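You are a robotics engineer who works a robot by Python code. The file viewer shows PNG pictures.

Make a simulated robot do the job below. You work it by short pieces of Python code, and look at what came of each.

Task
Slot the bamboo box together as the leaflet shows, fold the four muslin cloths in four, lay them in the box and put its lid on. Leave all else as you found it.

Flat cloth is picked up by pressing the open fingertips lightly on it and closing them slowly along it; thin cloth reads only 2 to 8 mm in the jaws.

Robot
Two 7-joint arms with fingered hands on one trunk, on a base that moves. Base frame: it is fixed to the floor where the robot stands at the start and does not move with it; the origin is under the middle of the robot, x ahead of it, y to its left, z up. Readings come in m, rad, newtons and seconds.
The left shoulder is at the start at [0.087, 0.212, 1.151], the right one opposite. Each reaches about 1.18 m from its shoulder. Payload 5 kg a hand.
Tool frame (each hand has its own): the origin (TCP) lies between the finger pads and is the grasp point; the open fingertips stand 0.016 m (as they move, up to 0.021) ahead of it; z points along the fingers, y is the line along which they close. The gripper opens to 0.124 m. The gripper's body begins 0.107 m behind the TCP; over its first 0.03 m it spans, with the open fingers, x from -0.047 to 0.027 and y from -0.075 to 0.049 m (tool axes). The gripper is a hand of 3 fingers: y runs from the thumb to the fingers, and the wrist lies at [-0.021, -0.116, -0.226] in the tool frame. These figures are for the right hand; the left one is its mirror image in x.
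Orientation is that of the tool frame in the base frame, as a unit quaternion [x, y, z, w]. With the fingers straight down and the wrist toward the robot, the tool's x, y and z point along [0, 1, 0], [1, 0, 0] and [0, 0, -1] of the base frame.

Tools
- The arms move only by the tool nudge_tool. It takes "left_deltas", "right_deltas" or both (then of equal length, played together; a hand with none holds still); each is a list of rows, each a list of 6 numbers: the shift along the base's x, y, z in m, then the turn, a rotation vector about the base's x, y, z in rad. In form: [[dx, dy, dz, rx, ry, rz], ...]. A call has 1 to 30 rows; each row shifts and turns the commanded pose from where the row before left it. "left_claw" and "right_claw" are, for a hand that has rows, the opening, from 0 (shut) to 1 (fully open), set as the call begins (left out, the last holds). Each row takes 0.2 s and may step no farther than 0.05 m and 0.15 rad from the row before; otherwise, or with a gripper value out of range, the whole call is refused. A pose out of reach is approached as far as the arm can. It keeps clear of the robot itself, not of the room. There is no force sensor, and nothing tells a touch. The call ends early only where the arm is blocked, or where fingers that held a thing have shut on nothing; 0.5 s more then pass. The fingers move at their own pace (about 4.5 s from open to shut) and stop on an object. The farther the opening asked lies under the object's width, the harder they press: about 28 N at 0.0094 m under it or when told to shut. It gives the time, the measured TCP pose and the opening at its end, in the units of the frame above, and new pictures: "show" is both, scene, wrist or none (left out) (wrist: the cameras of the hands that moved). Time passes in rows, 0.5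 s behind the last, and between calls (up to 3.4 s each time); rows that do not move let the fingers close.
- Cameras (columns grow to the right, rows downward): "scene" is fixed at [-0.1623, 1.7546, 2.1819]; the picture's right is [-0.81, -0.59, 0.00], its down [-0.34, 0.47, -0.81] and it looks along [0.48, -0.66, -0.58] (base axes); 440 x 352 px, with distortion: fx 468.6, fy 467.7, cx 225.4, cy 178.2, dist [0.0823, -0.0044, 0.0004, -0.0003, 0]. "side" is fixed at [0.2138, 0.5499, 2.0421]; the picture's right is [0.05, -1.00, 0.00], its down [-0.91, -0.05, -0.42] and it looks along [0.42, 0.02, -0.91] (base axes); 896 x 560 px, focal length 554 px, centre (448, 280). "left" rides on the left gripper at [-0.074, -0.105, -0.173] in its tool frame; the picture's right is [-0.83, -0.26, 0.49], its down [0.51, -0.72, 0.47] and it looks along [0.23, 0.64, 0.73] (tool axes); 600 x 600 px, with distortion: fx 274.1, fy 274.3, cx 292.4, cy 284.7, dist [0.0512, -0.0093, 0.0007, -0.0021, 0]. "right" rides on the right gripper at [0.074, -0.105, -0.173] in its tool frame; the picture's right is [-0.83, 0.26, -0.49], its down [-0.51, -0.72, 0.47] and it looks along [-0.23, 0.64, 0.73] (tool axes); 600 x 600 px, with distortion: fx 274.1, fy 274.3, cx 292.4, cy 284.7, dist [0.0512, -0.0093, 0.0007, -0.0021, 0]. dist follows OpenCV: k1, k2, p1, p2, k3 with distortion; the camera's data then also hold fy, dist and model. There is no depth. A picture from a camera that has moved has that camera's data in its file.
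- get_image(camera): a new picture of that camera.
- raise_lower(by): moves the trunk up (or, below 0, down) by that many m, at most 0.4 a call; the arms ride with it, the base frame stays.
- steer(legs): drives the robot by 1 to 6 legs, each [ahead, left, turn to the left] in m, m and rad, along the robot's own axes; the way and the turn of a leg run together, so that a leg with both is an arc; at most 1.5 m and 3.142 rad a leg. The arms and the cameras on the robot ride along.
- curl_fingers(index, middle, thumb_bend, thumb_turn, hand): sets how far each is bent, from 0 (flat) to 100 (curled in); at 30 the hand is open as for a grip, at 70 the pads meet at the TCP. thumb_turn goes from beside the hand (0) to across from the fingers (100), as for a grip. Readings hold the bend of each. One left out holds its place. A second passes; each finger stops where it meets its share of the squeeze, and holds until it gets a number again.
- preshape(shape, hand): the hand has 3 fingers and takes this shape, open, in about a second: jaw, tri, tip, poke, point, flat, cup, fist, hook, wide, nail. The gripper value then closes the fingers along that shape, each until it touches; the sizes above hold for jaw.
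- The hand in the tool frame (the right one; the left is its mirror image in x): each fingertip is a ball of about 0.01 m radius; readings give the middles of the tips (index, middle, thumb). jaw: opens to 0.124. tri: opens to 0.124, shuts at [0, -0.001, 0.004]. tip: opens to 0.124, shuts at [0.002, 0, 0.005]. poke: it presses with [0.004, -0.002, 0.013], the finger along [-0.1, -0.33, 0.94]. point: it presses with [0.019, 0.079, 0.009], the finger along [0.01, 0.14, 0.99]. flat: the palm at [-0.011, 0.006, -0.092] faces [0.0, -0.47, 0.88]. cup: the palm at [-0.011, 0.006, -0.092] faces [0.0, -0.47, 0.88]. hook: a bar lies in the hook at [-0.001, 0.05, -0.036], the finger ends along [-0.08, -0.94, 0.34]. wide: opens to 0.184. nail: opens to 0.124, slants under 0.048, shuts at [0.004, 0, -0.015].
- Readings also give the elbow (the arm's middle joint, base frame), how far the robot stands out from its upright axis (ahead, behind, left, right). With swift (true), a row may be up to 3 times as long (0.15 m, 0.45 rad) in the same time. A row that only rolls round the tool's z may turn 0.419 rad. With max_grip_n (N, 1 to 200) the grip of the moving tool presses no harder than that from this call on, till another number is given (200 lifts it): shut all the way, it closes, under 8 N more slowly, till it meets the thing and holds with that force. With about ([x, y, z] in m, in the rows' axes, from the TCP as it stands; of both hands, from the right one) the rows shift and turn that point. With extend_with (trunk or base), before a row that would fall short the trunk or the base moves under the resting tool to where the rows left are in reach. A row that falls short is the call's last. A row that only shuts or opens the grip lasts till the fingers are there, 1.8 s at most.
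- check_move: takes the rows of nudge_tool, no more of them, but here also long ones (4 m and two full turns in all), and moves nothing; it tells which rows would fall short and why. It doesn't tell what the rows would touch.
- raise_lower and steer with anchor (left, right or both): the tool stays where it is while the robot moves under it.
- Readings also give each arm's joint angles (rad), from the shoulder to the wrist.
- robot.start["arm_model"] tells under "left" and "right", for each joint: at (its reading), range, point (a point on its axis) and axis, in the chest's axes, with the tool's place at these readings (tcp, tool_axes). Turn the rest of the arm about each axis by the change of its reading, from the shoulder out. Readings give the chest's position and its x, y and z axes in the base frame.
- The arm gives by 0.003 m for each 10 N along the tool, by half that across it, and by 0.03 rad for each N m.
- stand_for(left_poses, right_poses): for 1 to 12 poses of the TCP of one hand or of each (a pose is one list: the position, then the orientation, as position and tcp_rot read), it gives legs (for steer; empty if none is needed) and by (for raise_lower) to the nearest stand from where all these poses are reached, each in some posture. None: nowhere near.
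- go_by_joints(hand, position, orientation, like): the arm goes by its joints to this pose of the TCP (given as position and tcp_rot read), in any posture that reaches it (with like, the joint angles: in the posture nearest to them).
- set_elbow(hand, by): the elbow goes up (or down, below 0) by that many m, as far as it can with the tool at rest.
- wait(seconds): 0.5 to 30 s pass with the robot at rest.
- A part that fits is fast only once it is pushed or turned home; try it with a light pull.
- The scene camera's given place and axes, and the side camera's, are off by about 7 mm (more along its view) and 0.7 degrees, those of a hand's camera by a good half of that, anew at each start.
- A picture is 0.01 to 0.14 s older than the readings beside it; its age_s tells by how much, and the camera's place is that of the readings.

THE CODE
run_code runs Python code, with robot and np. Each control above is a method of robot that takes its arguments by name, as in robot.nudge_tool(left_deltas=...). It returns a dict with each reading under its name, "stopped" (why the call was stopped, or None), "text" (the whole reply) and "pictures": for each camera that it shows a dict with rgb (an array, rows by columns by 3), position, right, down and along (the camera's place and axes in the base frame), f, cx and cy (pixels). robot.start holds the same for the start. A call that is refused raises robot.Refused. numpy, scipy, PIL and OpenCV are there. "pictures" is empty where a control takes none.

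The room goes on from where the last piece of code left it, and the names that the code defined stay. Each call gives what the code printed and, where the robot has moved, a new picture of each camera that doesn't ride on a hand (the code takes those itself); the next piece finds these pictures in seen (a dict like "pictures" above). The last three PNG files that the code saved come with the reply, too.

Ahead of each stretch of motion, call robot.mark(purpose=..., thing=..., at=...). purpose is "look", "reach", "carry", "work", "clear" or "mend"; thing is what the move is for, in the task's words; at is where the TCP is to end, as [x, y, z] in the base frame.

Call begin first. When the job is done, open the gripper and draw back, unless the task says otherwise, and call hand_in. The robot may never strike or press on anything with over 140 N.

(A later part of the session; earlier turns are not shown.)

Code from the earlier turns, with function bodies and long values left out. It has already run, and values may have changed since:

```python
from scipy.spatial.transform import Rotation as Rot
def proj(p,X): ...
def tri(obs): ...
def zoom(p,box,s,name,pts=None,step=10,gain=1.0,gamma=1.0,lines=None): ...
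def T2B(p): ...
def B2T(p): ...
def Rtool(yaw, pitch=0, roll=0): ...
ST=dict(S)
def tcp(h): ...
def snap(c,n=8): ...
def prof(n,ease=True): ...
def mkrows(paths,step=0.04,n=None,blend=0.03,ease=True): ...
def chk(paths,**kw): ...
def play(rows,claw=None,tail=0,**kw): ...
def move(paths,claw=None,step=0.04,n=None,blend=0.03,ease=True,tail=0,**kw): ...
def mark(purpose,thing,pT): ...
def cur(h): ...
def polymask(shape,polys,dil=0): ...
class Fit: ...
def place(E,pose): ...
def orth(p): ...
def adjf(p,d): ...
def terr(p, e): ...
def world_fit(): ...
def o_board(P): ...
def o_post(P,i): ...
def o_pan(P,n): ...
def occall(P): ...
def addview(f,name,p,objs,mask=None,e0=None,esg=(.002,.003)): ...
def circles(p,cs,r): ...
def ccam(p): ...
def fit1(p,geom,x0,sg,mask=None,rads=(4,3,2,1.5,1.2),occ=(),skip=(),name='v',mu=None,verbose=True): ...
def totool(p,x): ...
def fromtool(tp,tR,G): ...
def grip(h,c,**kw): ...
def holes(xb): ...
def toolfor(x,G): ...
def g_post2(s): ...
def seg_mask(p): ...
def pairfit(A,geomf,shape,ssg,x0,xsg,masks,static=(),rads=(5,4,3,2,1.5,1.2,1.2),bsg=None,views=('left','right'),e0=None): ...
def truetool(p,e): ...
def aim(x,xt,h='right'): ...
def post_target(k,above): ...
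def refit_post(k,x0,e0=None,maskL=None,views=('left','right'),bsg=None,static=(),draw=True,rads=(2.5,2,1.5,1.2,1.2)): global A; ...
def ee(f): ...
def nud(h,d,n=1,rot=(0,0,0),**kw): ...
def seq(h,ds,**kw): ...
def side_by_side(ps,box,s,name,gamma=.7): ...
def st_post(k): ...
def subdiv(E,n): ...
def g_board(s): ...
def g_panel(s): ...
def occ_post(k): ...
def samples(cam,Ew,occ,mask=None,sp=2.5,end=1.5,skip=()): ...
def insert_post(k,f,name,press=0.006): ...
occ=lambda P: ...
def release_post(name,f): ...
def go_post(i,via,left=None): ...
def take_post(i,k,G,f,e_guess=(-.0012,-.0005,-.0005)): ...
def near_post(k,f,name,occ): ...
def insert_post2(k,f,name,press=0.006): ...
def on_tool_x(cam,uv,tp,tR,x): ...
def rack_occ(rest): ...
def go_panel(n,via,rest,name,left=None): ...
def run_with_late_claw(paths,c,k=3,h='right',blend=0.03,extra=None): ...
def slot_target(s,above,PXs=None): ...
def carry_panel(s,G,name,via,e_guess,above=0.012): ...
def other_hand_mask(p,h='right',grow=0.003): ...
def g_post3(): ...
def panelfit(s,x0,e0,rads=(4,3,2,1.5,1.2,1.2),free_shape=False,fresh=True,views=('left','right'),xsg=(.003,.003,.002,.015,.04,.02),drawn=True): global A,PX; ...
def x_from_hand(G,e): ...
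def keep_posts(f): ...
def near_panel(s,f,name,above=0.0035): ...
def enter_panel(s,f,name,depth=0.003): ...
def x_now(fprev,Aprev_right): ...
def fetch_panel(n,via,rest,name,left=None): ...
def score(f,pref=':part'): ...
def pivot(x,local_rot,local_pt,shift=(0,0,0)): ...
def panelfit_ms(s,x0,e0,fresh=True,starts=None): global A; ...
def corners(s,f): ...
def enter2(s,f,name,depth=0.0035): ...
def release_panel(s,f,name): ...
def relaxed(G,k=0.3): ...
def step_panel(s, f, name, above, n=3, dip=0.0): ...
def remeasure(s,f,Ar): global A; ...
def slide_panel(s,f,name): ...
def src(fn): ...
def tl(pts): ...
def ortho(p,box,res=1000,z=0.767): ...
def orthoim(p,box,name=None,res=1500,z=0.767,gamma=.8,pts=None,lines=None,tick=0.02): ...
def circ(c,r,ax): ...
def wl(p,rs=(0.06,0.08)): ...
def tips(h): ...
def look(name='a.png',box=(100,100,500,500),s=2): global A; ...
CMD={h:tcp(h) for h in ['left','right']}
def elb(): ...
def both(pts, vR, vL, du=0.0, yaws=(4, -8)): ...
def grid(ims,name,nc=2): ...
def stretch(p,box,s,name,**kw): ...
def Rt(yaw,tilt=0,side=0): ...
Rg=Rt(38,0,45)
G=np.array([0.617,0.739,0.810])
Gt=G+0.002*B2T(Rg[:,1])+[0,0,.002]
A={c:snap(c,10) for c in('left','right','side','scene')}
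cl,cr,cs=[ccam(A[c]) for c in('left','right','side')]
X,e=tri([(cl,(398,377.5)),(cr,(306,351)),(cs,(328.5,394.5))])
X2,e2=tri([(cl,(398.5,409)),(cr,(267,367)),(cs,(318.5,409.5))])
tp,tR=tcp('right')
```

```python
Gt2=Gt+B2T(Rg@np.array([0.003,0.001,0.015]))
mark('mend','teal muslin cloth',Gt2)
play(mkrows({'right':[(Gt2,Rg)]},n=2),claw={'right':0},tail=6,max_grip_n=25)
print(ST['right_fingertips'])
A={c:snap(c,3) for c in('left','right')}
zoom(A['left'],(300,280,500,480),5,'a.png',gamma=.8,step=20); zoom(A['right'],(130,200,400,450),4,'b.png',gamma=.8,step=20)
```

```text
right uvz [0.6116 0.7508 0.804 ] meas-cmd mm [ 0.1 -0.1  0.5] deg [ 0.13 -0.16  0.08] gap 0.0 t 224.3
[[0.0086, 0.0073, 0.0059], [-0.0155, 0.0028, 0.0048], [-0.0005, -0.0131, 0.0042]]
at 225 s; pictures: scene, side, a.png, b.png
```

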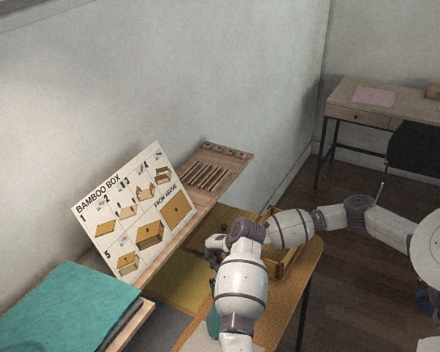

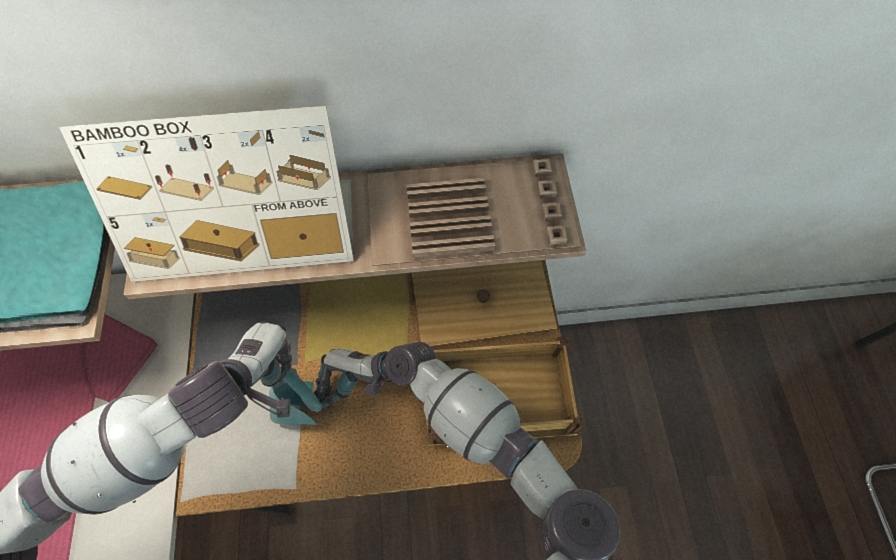

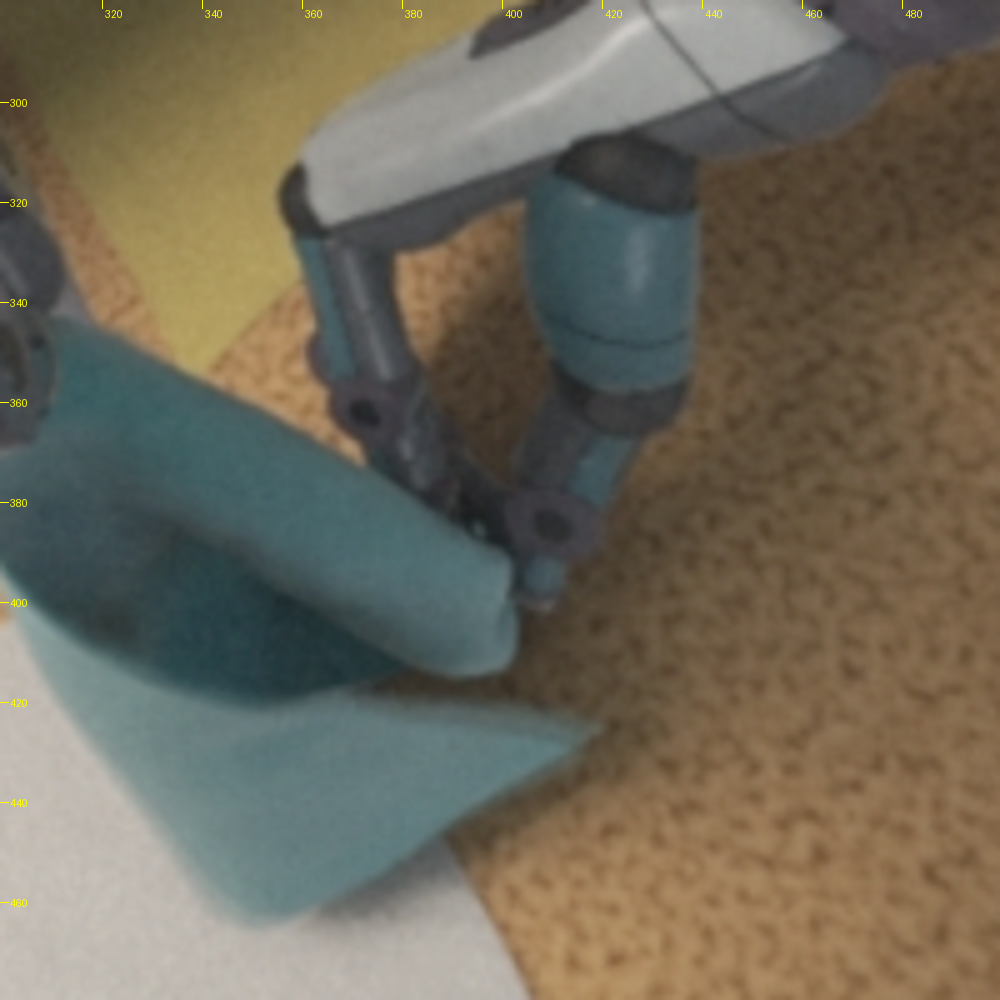

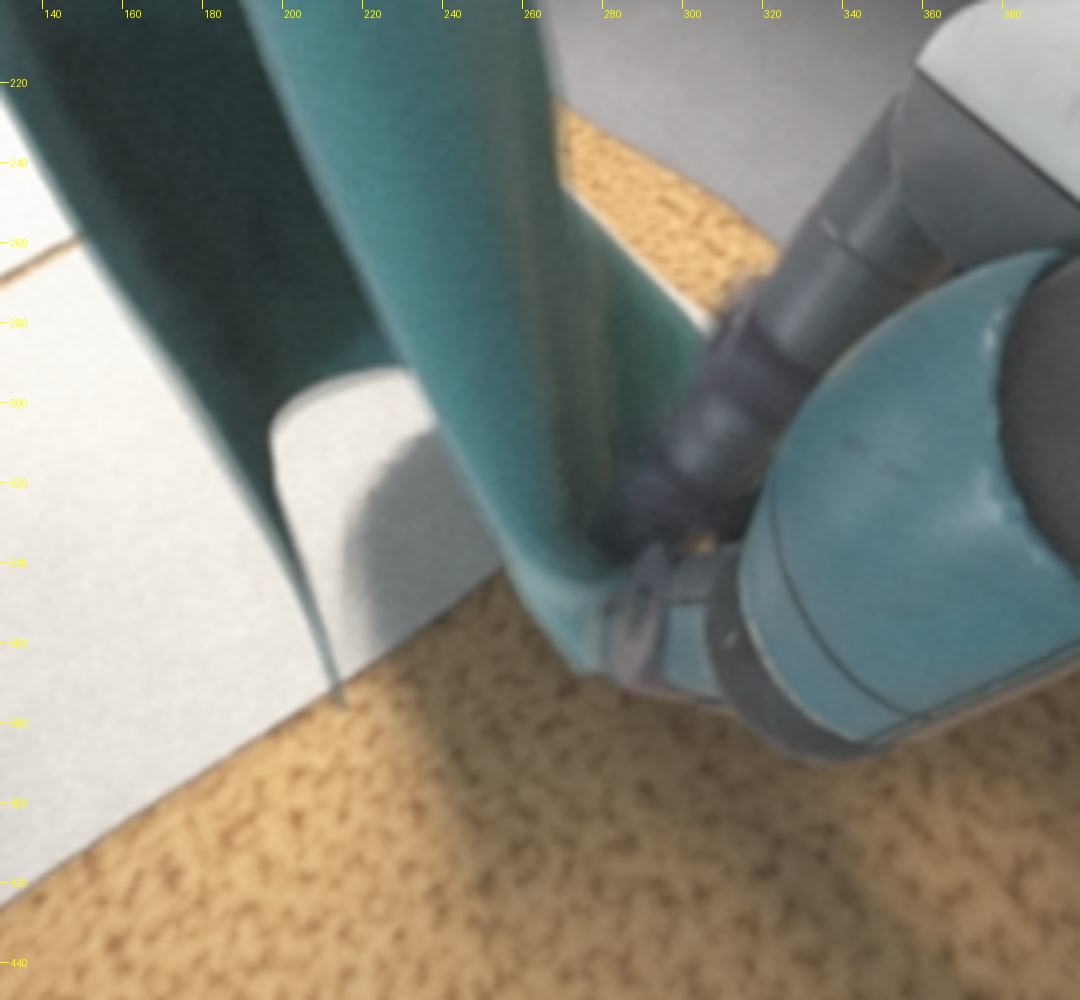

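```python
P={'right':[((0.613,0.72,0.845),Rt(34,0,42)),((0.617,0.63,0.93),Rt(18,0,25)),((0.62,0.60,1.035),Rt(8,0,5))]}
r=chk(P,step=0.03); assert 'every row' in r['text']
mark('mend','teal muslin cloth',(0.62,0.60,1.035))
move(P,step=0.03); elb()
A={c:snap(c,4) for c in('left','right','scene')}
A={c:snap(c,3) for c in('left','right','scene','side')}
zoom(A['left'],(200,100,600,500),2,'a.png',gamma=.8,step=20); zoom(A['right'],(0,100,400,500),2,'b.png',gamma=.8,step=20)
zoom(A['side'],(250,320,430,450),6,'c.png',gamma=.7)
```

```text
13 rows; every row is in reach
right fingertips at the last pose, as now bent (base frame): [[0.517, 0.702, 1.031], [0.516, 0.676, 1.032], [0.505, 0.688, 1.031]]
right uvz [0.6198 0.5999 1.0354] meas-cmd mm [-0.2 -0.1  0.4] deg [-0.32  0.15 -0.01] gap 0.0 t 229.8
elbows [0.3366 1.21   1.1201] [0.217  0.2132 1.2551]
at 231 s; pictures: scene, side, a.png, b.png, c.png
```

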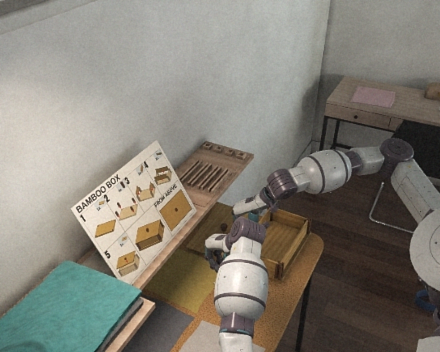

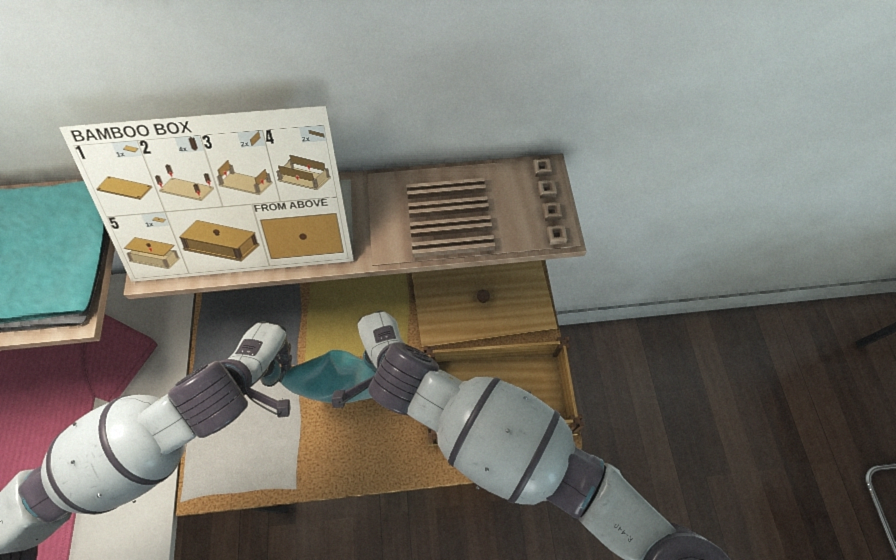

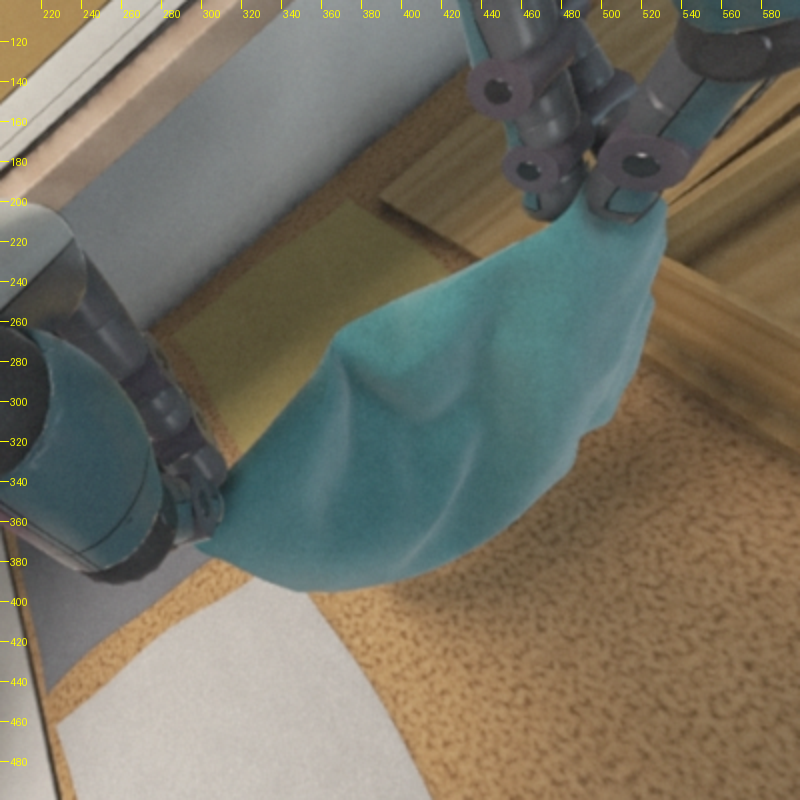

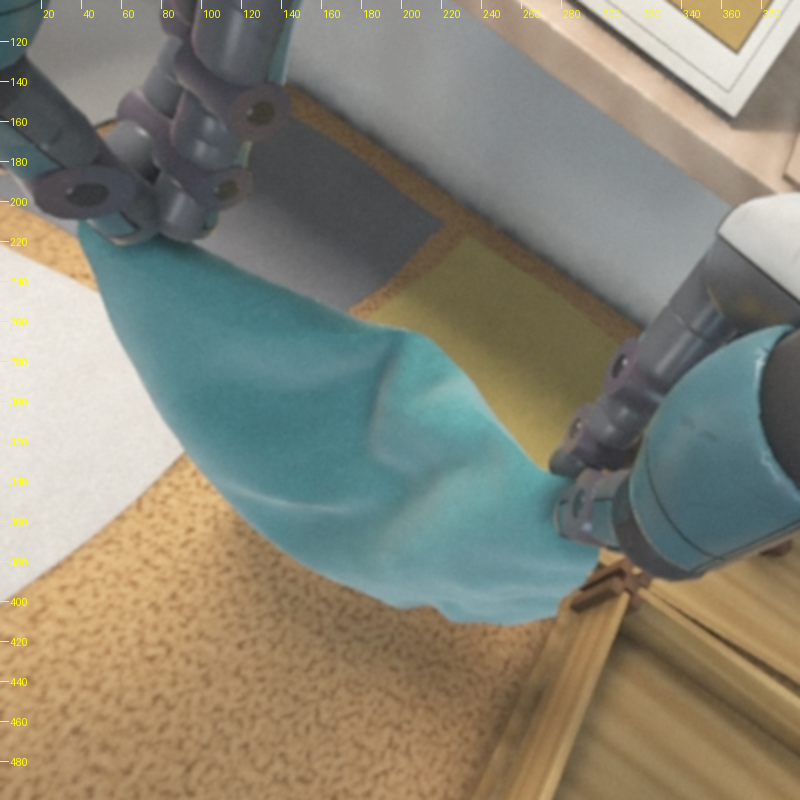

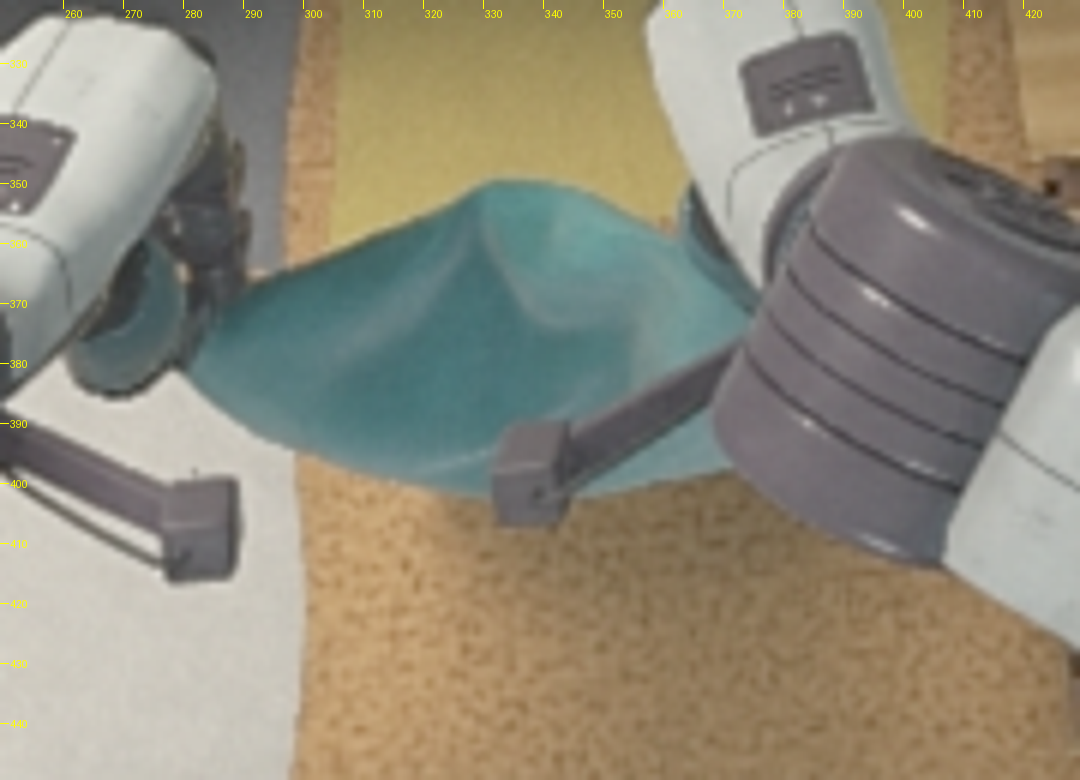

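```python
cl,cr,cs=[ccam(A[c]) for c in('left','right','side')]
X,e=tri([(cl,(367,265)),(cr,(212,265)),(cs,(331,349.5))]); print(B2T(X),e)
a=tips('left').mean(0); b=tips('right').mean(0); X=B2T(X)
print(a,b,np.linalg.norm(a-b),np.linalg.norm(X-a)+np.linalg.norm(X-b))
zoom(A['scene'],(160,160,330,352),5,'c.png',gamma=.7)
cs2=ccam(A['scene'])
R4=np.array([T2B(q) for q in [(0.62,0.80,1.02),(0.62,0.58,1.02),(0.62,0.565,0.785),(0.62,0.81,0.785),(0.62,0.80,1.02)]])
zoom(A['left'],(200,100,600,500),2,'a.png',gamma=.8,step=20,lines=[proj(cl,R4)]); zoom(A['right'],(0,100,400,500),2,'b.png',gamma=.8,step=20,lines=[proj(cr,R4)])
```

```text
[0.6562 0.6942 0.9994] [array([ 0.7, -0.5]), array([-0.4,  0.8]), array([-0.5, -0.4])]
[0.6173 0.7883 1.0315] [0.6175 0.5979 1.0311] 0.1904672851183385 0.21532088629322022
at 231 s; pictures: c.png, a.png, b.png
```

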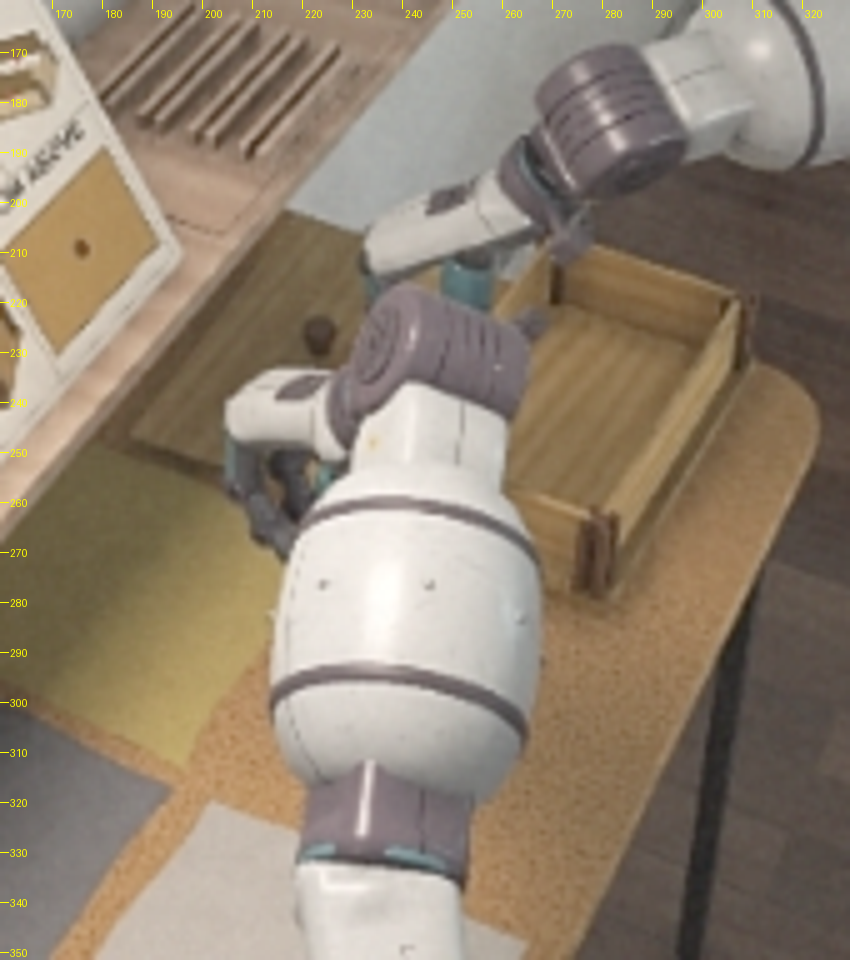

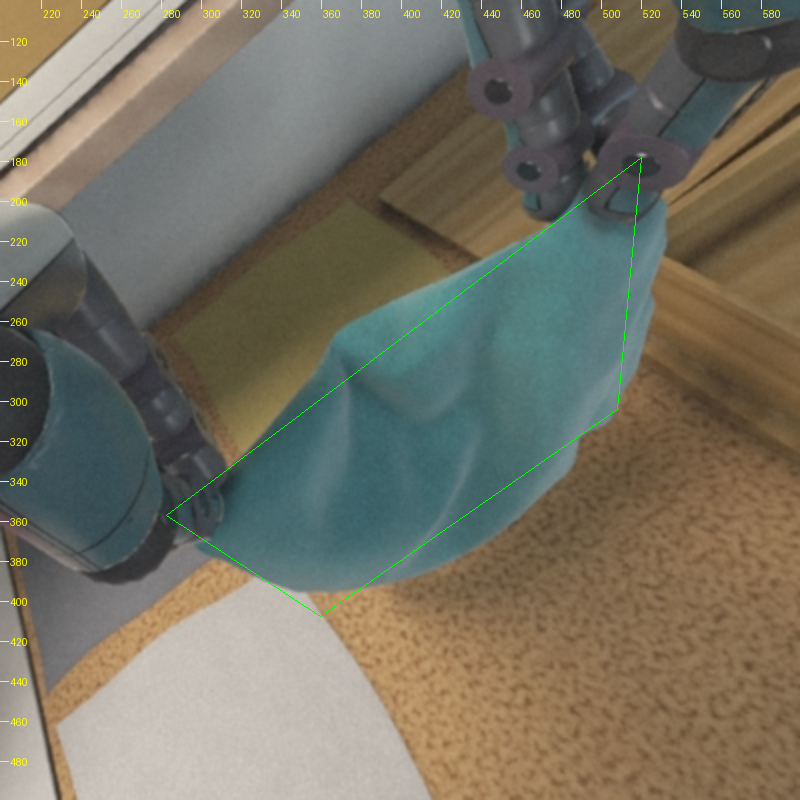

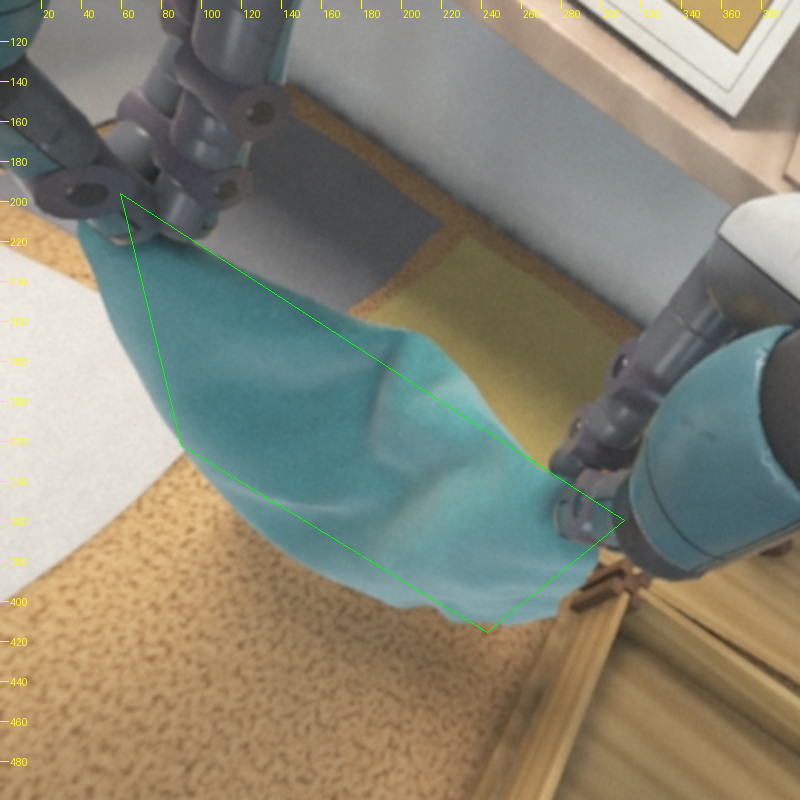

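```python
def two(pts,RRf,RLf):
    # pts: (u, z, vR, vL, tilt)
    return {'right':[((u,vr,z),RRf(t)) for u,z,vr,vl,t in pts],'left':[((u,vl,z),RLf(t)) for u,z,vr,vl,t in pts]}
fR=lambda t:Rtool(0,t)@Rtool(0).T@Rt(7,0,4); fL=lambda t:Rtool(0,t)@Rtool(0).T@Rt(-10)
P=two([(0.655,1.025,0.584,0.783,0),(0.635,0.99,0.582,0.781,0),(0.55,0.935,0.582,0.781,0),(0.45,0.908,0.582,0.781,0),(0.405,0.90,0.582,0.781,0)],fR,fL)
r=chk(P,step=0.022,blend=0.02); assert 'every row' in r['text']
mark('mend','teal muslin cloth',(0.405,0.582,0.90))
move(P,step=0.022,blend=0.02); elb()
A={c:snap(c,4) for c in('left','right','side')}
zoom(A['left'],(200,100,600,500),2,'a.png',gamma=.8,step=20); zoom(A['right'],(0,100,400,500),2,'b.png',gamma=.8,step=20)
orthoim(A['side'],(0.38,0.72,0.50,0.84),'c.png',res=2500)
```

```text
17 rows; every row is in reach
left fingertips at the last pose, as now bent (base frame): [[0.277, 0.829, 0.897], [0.274, 0.851, 0.897], [0.264, 0.837, 0.899]]
right fingertips at the last pose, as now bent (base frame): [[0.309, 0.65, 0.895], [0.307, 0.624, 0.897], [0.297, 0.637, 0.896]]
right uvz [0.4051 0.5813 0.9004] meas-cmd mm [ 0.1 -0.7  0.4] deg [-0.23 -0.07 -0.01] gap 0.0 t 234.4
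left uvz [0.4056 0.7812 0.901 ] meas-cmd mm [0.6 0.2 1. ] deg [-0.28 -0.2   0.15] gap 0.0 t 234.4
elbows [0.2939 1.2582 1.0419] [0.1119 0.1339 1.1919]
at 235 s; pictures: scene, side, a.png, b.png, c.png
```

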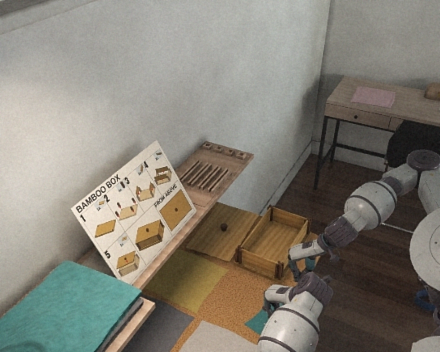

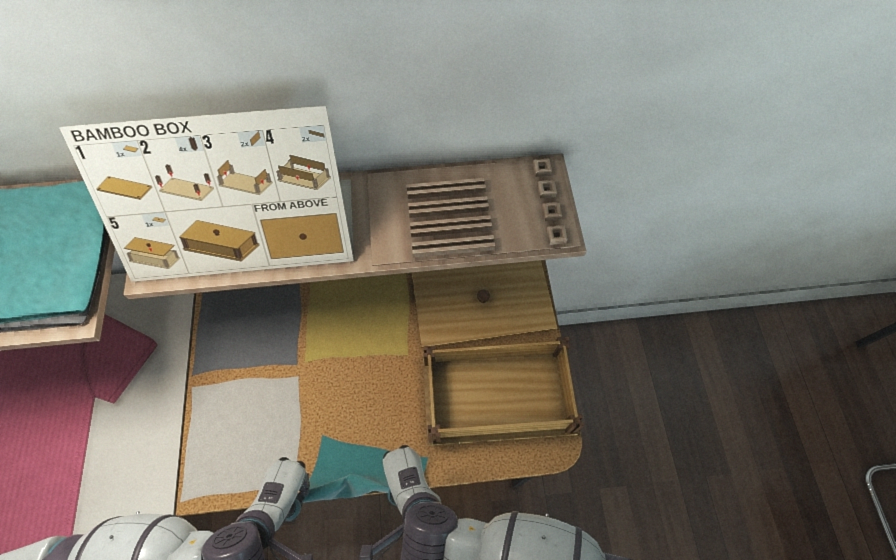

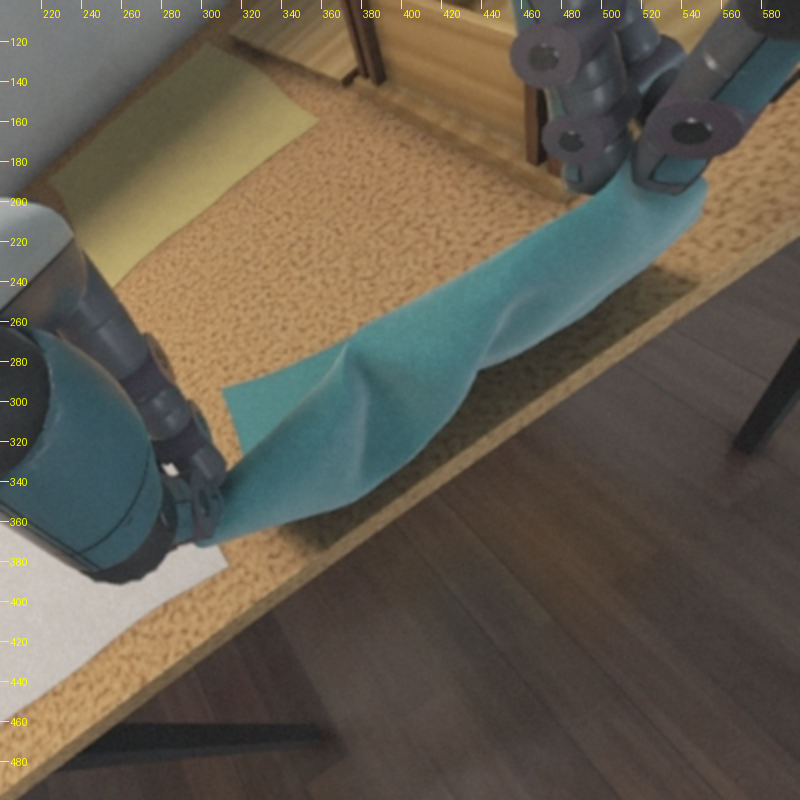

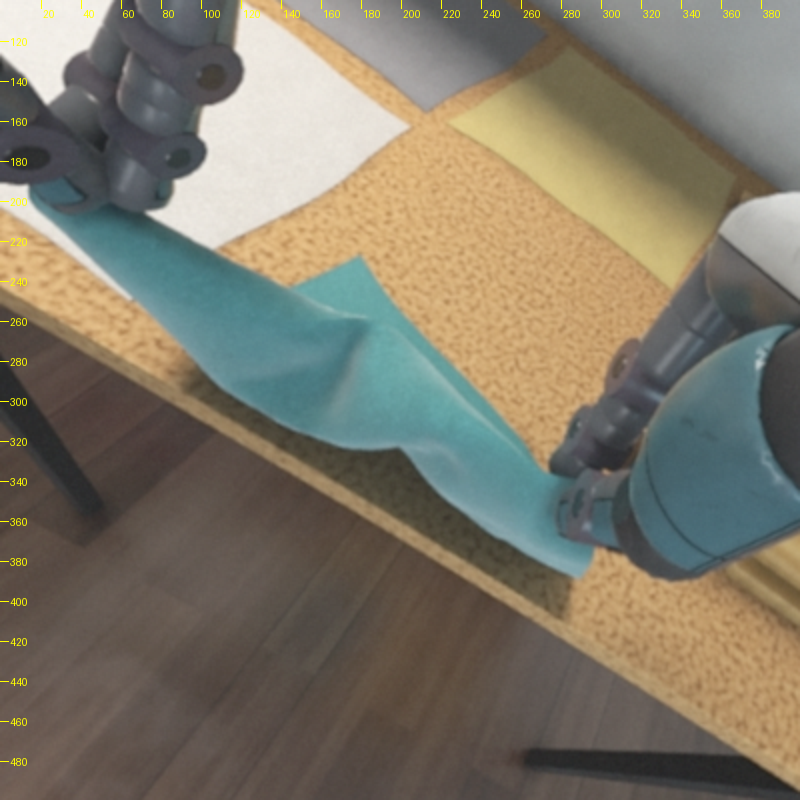

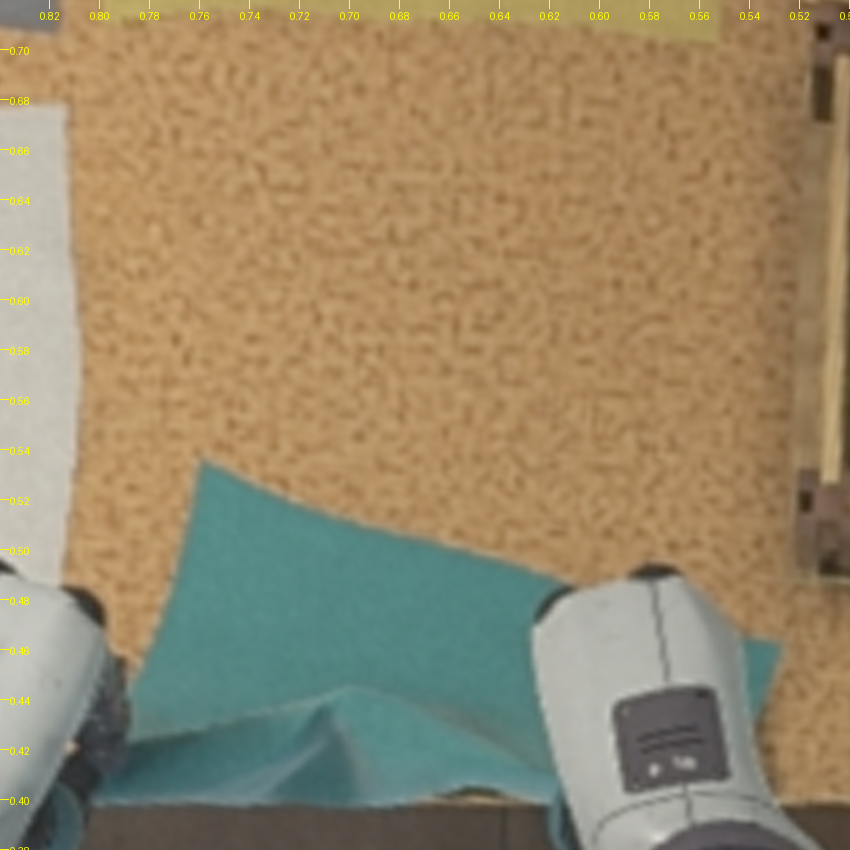

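```python
from scipy.interpolate import PchipInterpolator
from scipy.spatial.transform import Slerp
def syncrows(paths,step=0.025,n=None,rot=0.13,ease=True):
    # same number of waypoints for each hand; both pass their k-th waypoint together
    P={h:np.array([CMD[h][0]]+[T2B(p) for p,R in w]) for h,w in paths.items()}
    RRs={h:Rot.from_matrix([CMD[h][1]]+[R for p,R in w]) for h,w in paths.items()}
    seg=np.max([np.maximum(np.linalg.norm(np.diff(P[h],axis=0),axis=1),(RRs[h][1:]*RRs[h][:-1].inv()).magnitude()*step/rot) for h in P],0)+1e-6
    t=np.r_[0,np.cumsum(seg)]
    def mk(n):
        tt=prof(n,ease)*t[-1]; out={}
        for h in P:
            pp=PchipInterpolator(t,P[h])(tt) if len(t)>2 else np.stack([np.interp(tt,t,P[h][:,k]) for k in range(3)],1)
            rr=Slerp(t,RRs[h])(np.clip(tt,0,t[-1])); out[h]=np.c_[np.diff(pp,axis=0),(rr[1:]*rr[:-1].inv()).as_rotvec()]
        return out
    if n: return mk(n)
    n=1
    while True:
        o=mk(n)
        if all(np.linalg.norm(v[:,:3],axis=1).max()<=min(step*1.1,0.0495) and np.linalg.norm(v[:,3:],axis=1).max()<=0.145 for v in o.values()): return o
        n+=1
def sep(rows):
    a=CMD['left'][0]+np.cumsum(rows['left'][:,:3],0); b=CMD['right'][0]+np.cumsum(rows['right'][:,:3],0); return np.linalg.norm(a-b,axis=1)
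def chkrows(rows):
    r=robot.check_move(**{h+'_deltas':v[:30].tolist() for h,v in rows.items()}); ok='every row' in r['text']
    print(len(list(rows.values())[0]),'rows', 'ok' if ok else r['text']); return ok
W=[((0.50,0.99),(0.51,0.95)),((0.64,1.035),(0.64,0.975)),((0.68,1.022),(0.68,0.961)),((0.635,0.985),(0.645,0.924)),((0.53,0.89),(0.555,0.835)),((0.47,0.83),(0.512,0.792)),((0.438,0.787),(0.499,0.786))]
P={'left':[((l[0],0.777,l[1]),Rt(-10)) for l,r in W],'right':[((r[0],0.585,r[1]),Rt(y,0,4)) for (l,r),y in zip(W,[7,7,7,7,8,10,12])]}
rows=syncrows(P,0.028); print(sep(rows).round(3)); assert chkrows(rows)
mark('mend','teal muslin cloth',(0.499,0.585,0.786))
play(rows); elb()
A={c:snap(c,4) for c in('left','right','side')}
zoom(A['left'],(200,50,600,450),2,'a.png',gamma=.8,step=20); zoom(A['right'],(0,50,400,450),2,'b.png',gamma=.8,step=20)
orthoim(A['side'],(0.38,0.72,0.50,0.84),'c.png',res=2500)
```

```text
[0.198 0.197 0.196 0.196 0.196 0.196 0.197 0.198 0.199 0.2   0.201 0.201 0.201 0.202 0.202 0.202 0.202 0.202 0.202 0.202 0.202 0.201 0.201 0.201 0.2   0.2
 0.201 0.201]
28 rows ok
left uvz [0.4379 0.7776 0.7878] meas-cmd mm [-0.1  0.6  0.8] deg [-0.25 -0.04  0.15] gap 0.0 t 240.7
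right uvz [0.4988 0.5846 0.7871] meas-cmd mm [-0.2 -0.4  1.1] deg [-0.04 -0.1   0.24] gap 0.0 t 240.7
elbows [0.2707 1.258  0.983 ] [0.1737 0.1665 1.152 ]
at 241 s; pictures: scene, side, a.png, b.png, c.png
```

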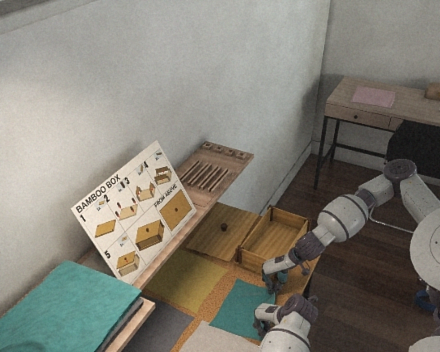

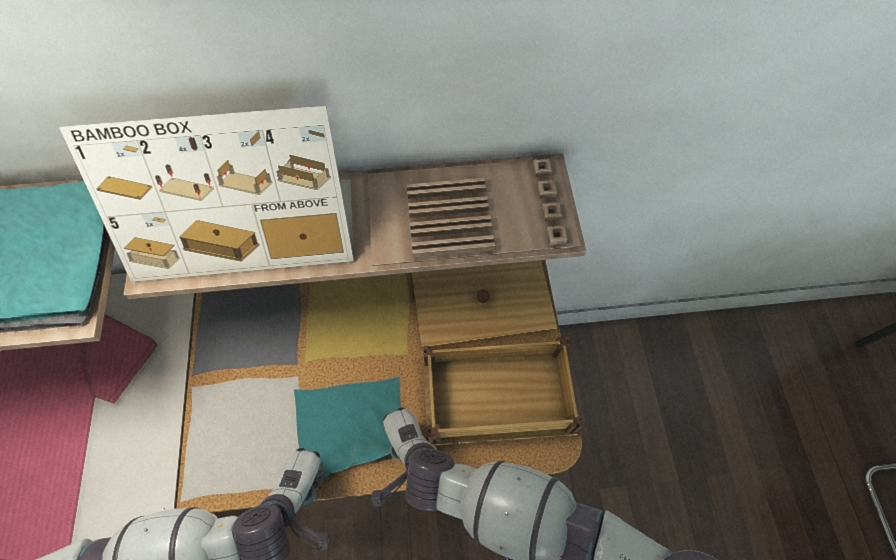

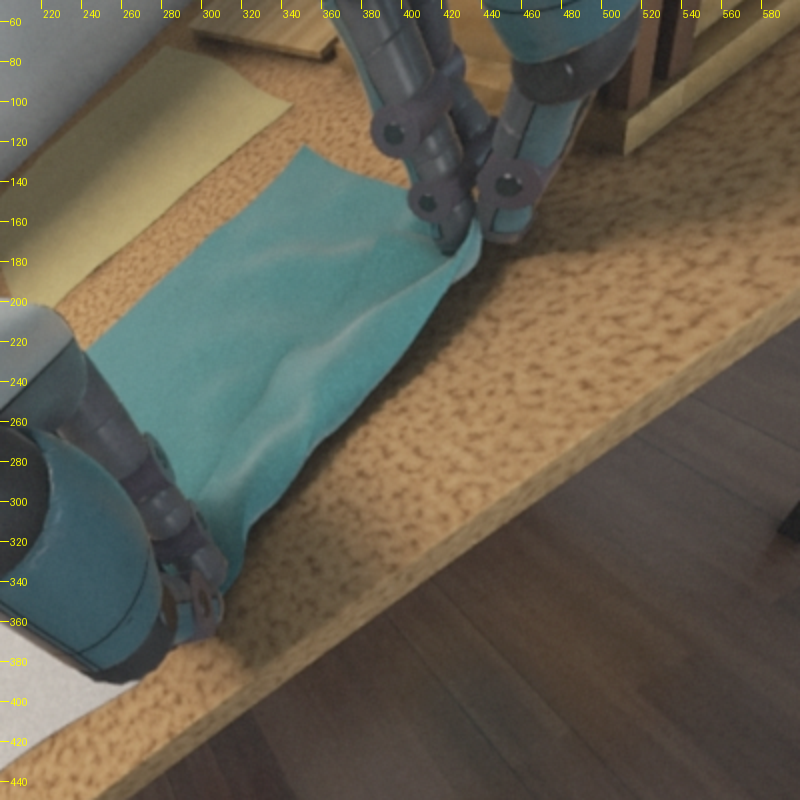

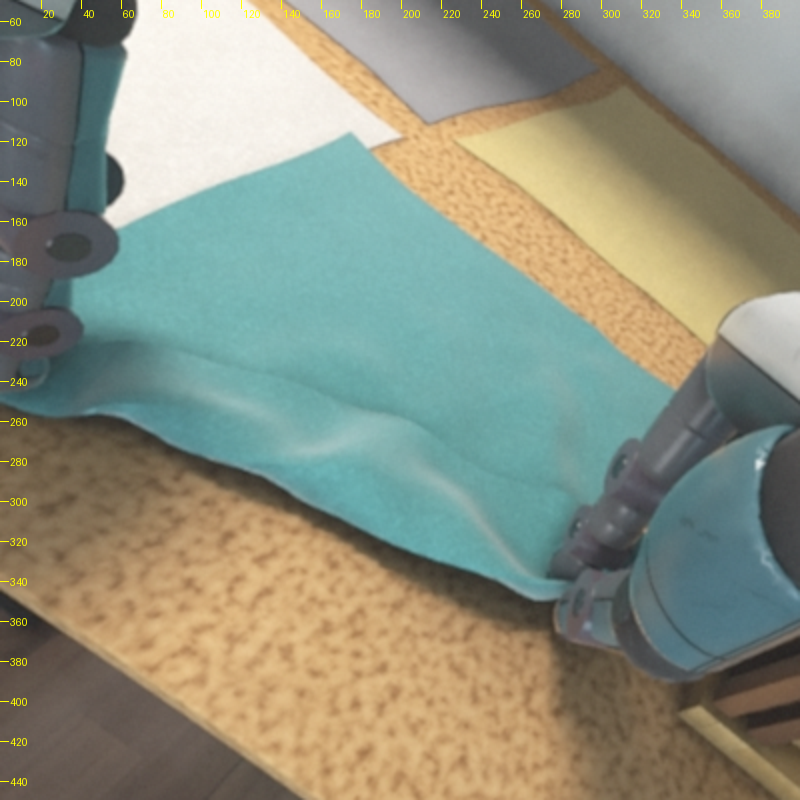

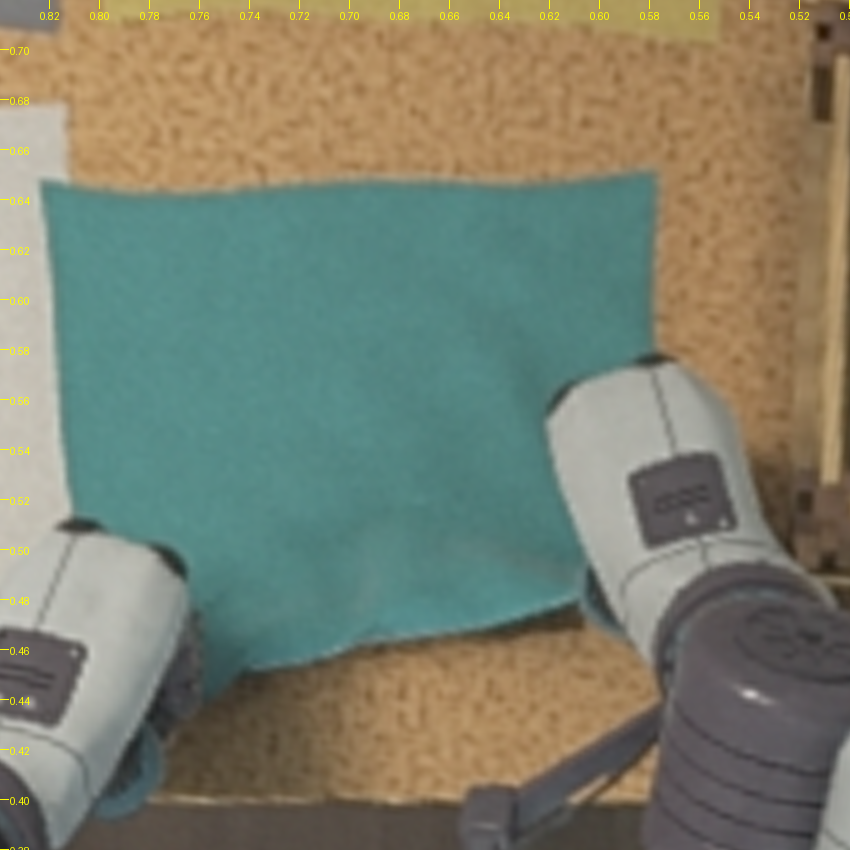

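```python
mark('mend','teal muslin cloth',(0.50,0.59,0.84))
z=np.zeros((4,6)); z[1:4,2]=[.001,.002,.002]
play({'right':z},claw={'right':0.028/.124})
pr,Rr=cur('right')
move({'right':[(pr+[-.008,0,.012],Rr),((0.50,0.585,0.845),Rt(12))]},n=4)
A={c:snap(c,8) for c in('left','right','side')}
stretch(A['left'],(250,80,520,380),3,'a.png',gamma=.8,step=20); stretch(A['right'],(60,150,360,450),3,'b.png',gamma=.8,step=20)
grid([orthoim(A[c],(0.40,0.68,0.52,0.84),res=2000) for c in('left','right')],'c.png')
```

```text
right uvz [0.4985 0.5846 0.7913] meas-cmd mm [-0.5 -0.4  0.3] deg [-0.04 -0.1   0.24] gap 0.0284 t 242.4
right uvz [0.4989 0.5843 0.8454] meas-cmd mm [-1.1 -0.7  0.4] deg [0.24 0.25 0.15] gap 0.0283 t 243.6
at 244 s; pictures: scene, side, a.png, b.png, c.png
```

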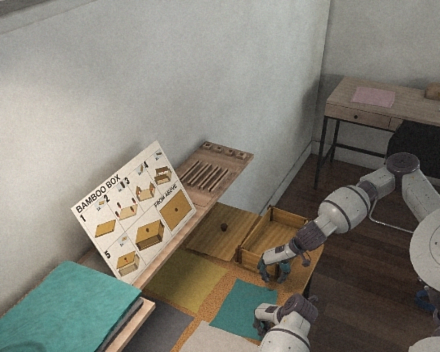

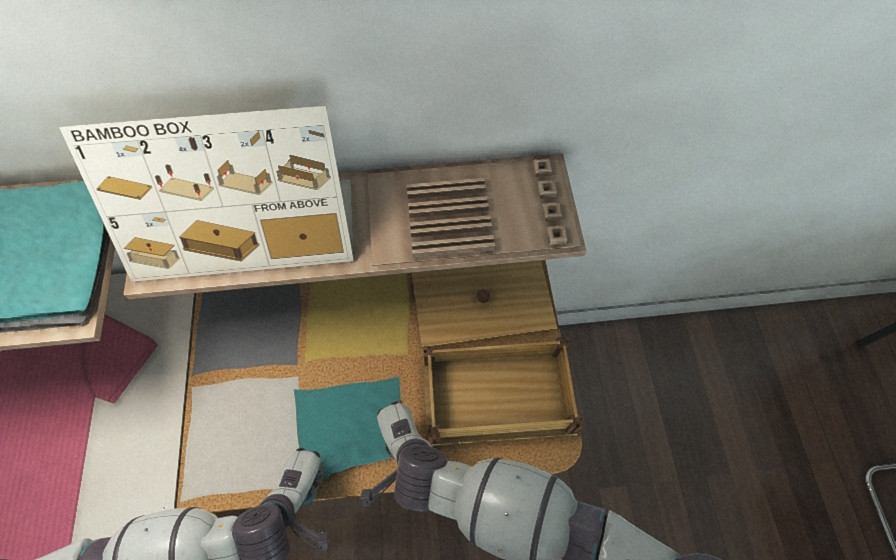

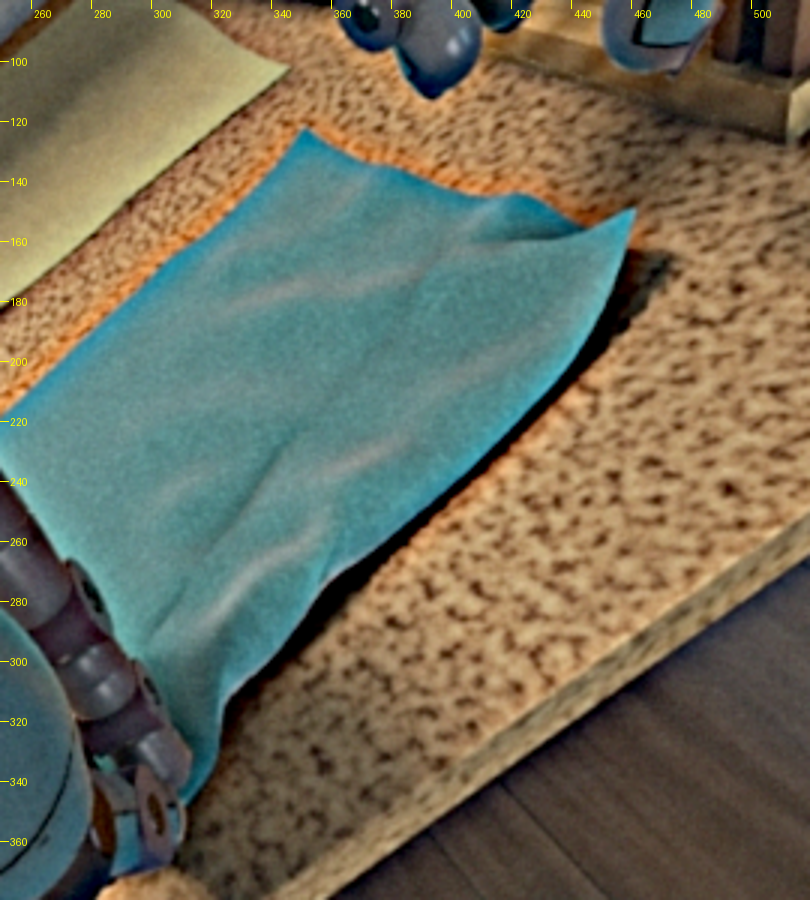

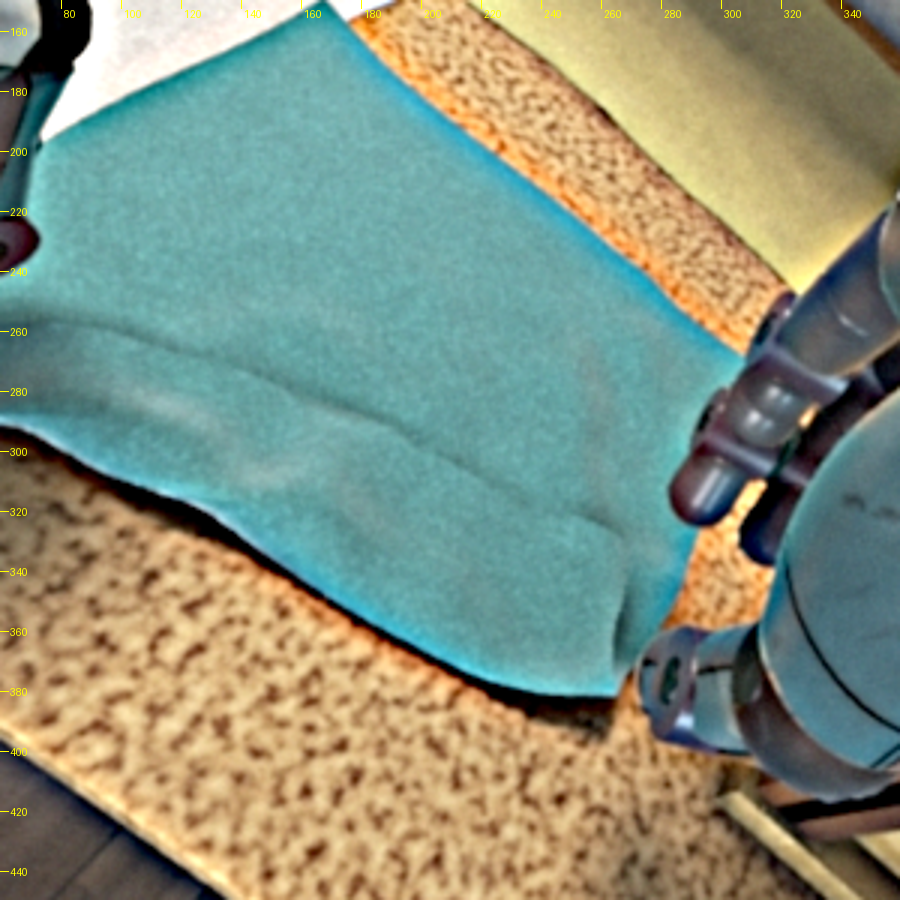

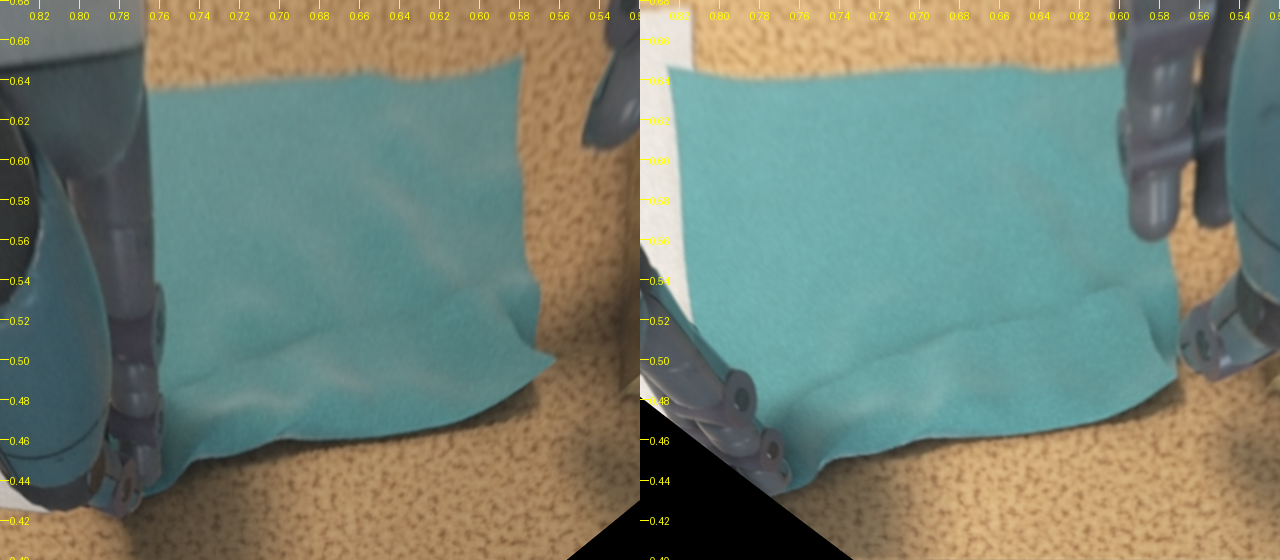

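```python
RR=Rt(10,0); PR=np.array([0.524,0.612,0.7835])
mark('mend','teal muslin cloth',PR)
move({'right':[(PR+[0,0,.02],RR),(PR,RR)]},n=4)
print(tips('right'))
play({'right':np.zeros((7,6))},claw={'right':0})
print(tips('right'))
move({'right':[(PR+[-.01,-.003,.035],RR)]},n=3)
A={c:snap(c,4) for c in('left','right')}
stretch(A['left'],(250,50,520,350),3,'a.png',gamma=.8,step=20); zoom(A['right'],(60,150,360,450),3,'b.png',gamma=.8,step=20)
```

```text
right uvz [0.5236 0.6114 0.7836] meas-cmd mm [-0.4 -0.6  0.1] deg [-0.08  0.08  0.34] gap 0.0283 t 244.8
[[0.5456 0.6235 0.7792]
 [0.5502 0.6009 0.7787]
 [0.4989 0.6067 0.7805]]
right uvz [0.5234 0.6115 0.7839] meas-cmd mm [-0.6 -0.5  0.4] deg [-0.08  0.08  0.34] gap 0.0 t 248.0
[[0.5253 0.6193 0.778 ]
 [0.5258 0.5975 0.7798]
 [0.5174 0.6082 0.7801]]
right uvz [0.514  0.6086 0.8188] meas-cmd mm [ 0.  -0.4  0.3] deg [-0.08  0.08  0.34] gap 0.0 t 249.2
at 250 s; pictures: scene, side, a.png, b.png
```

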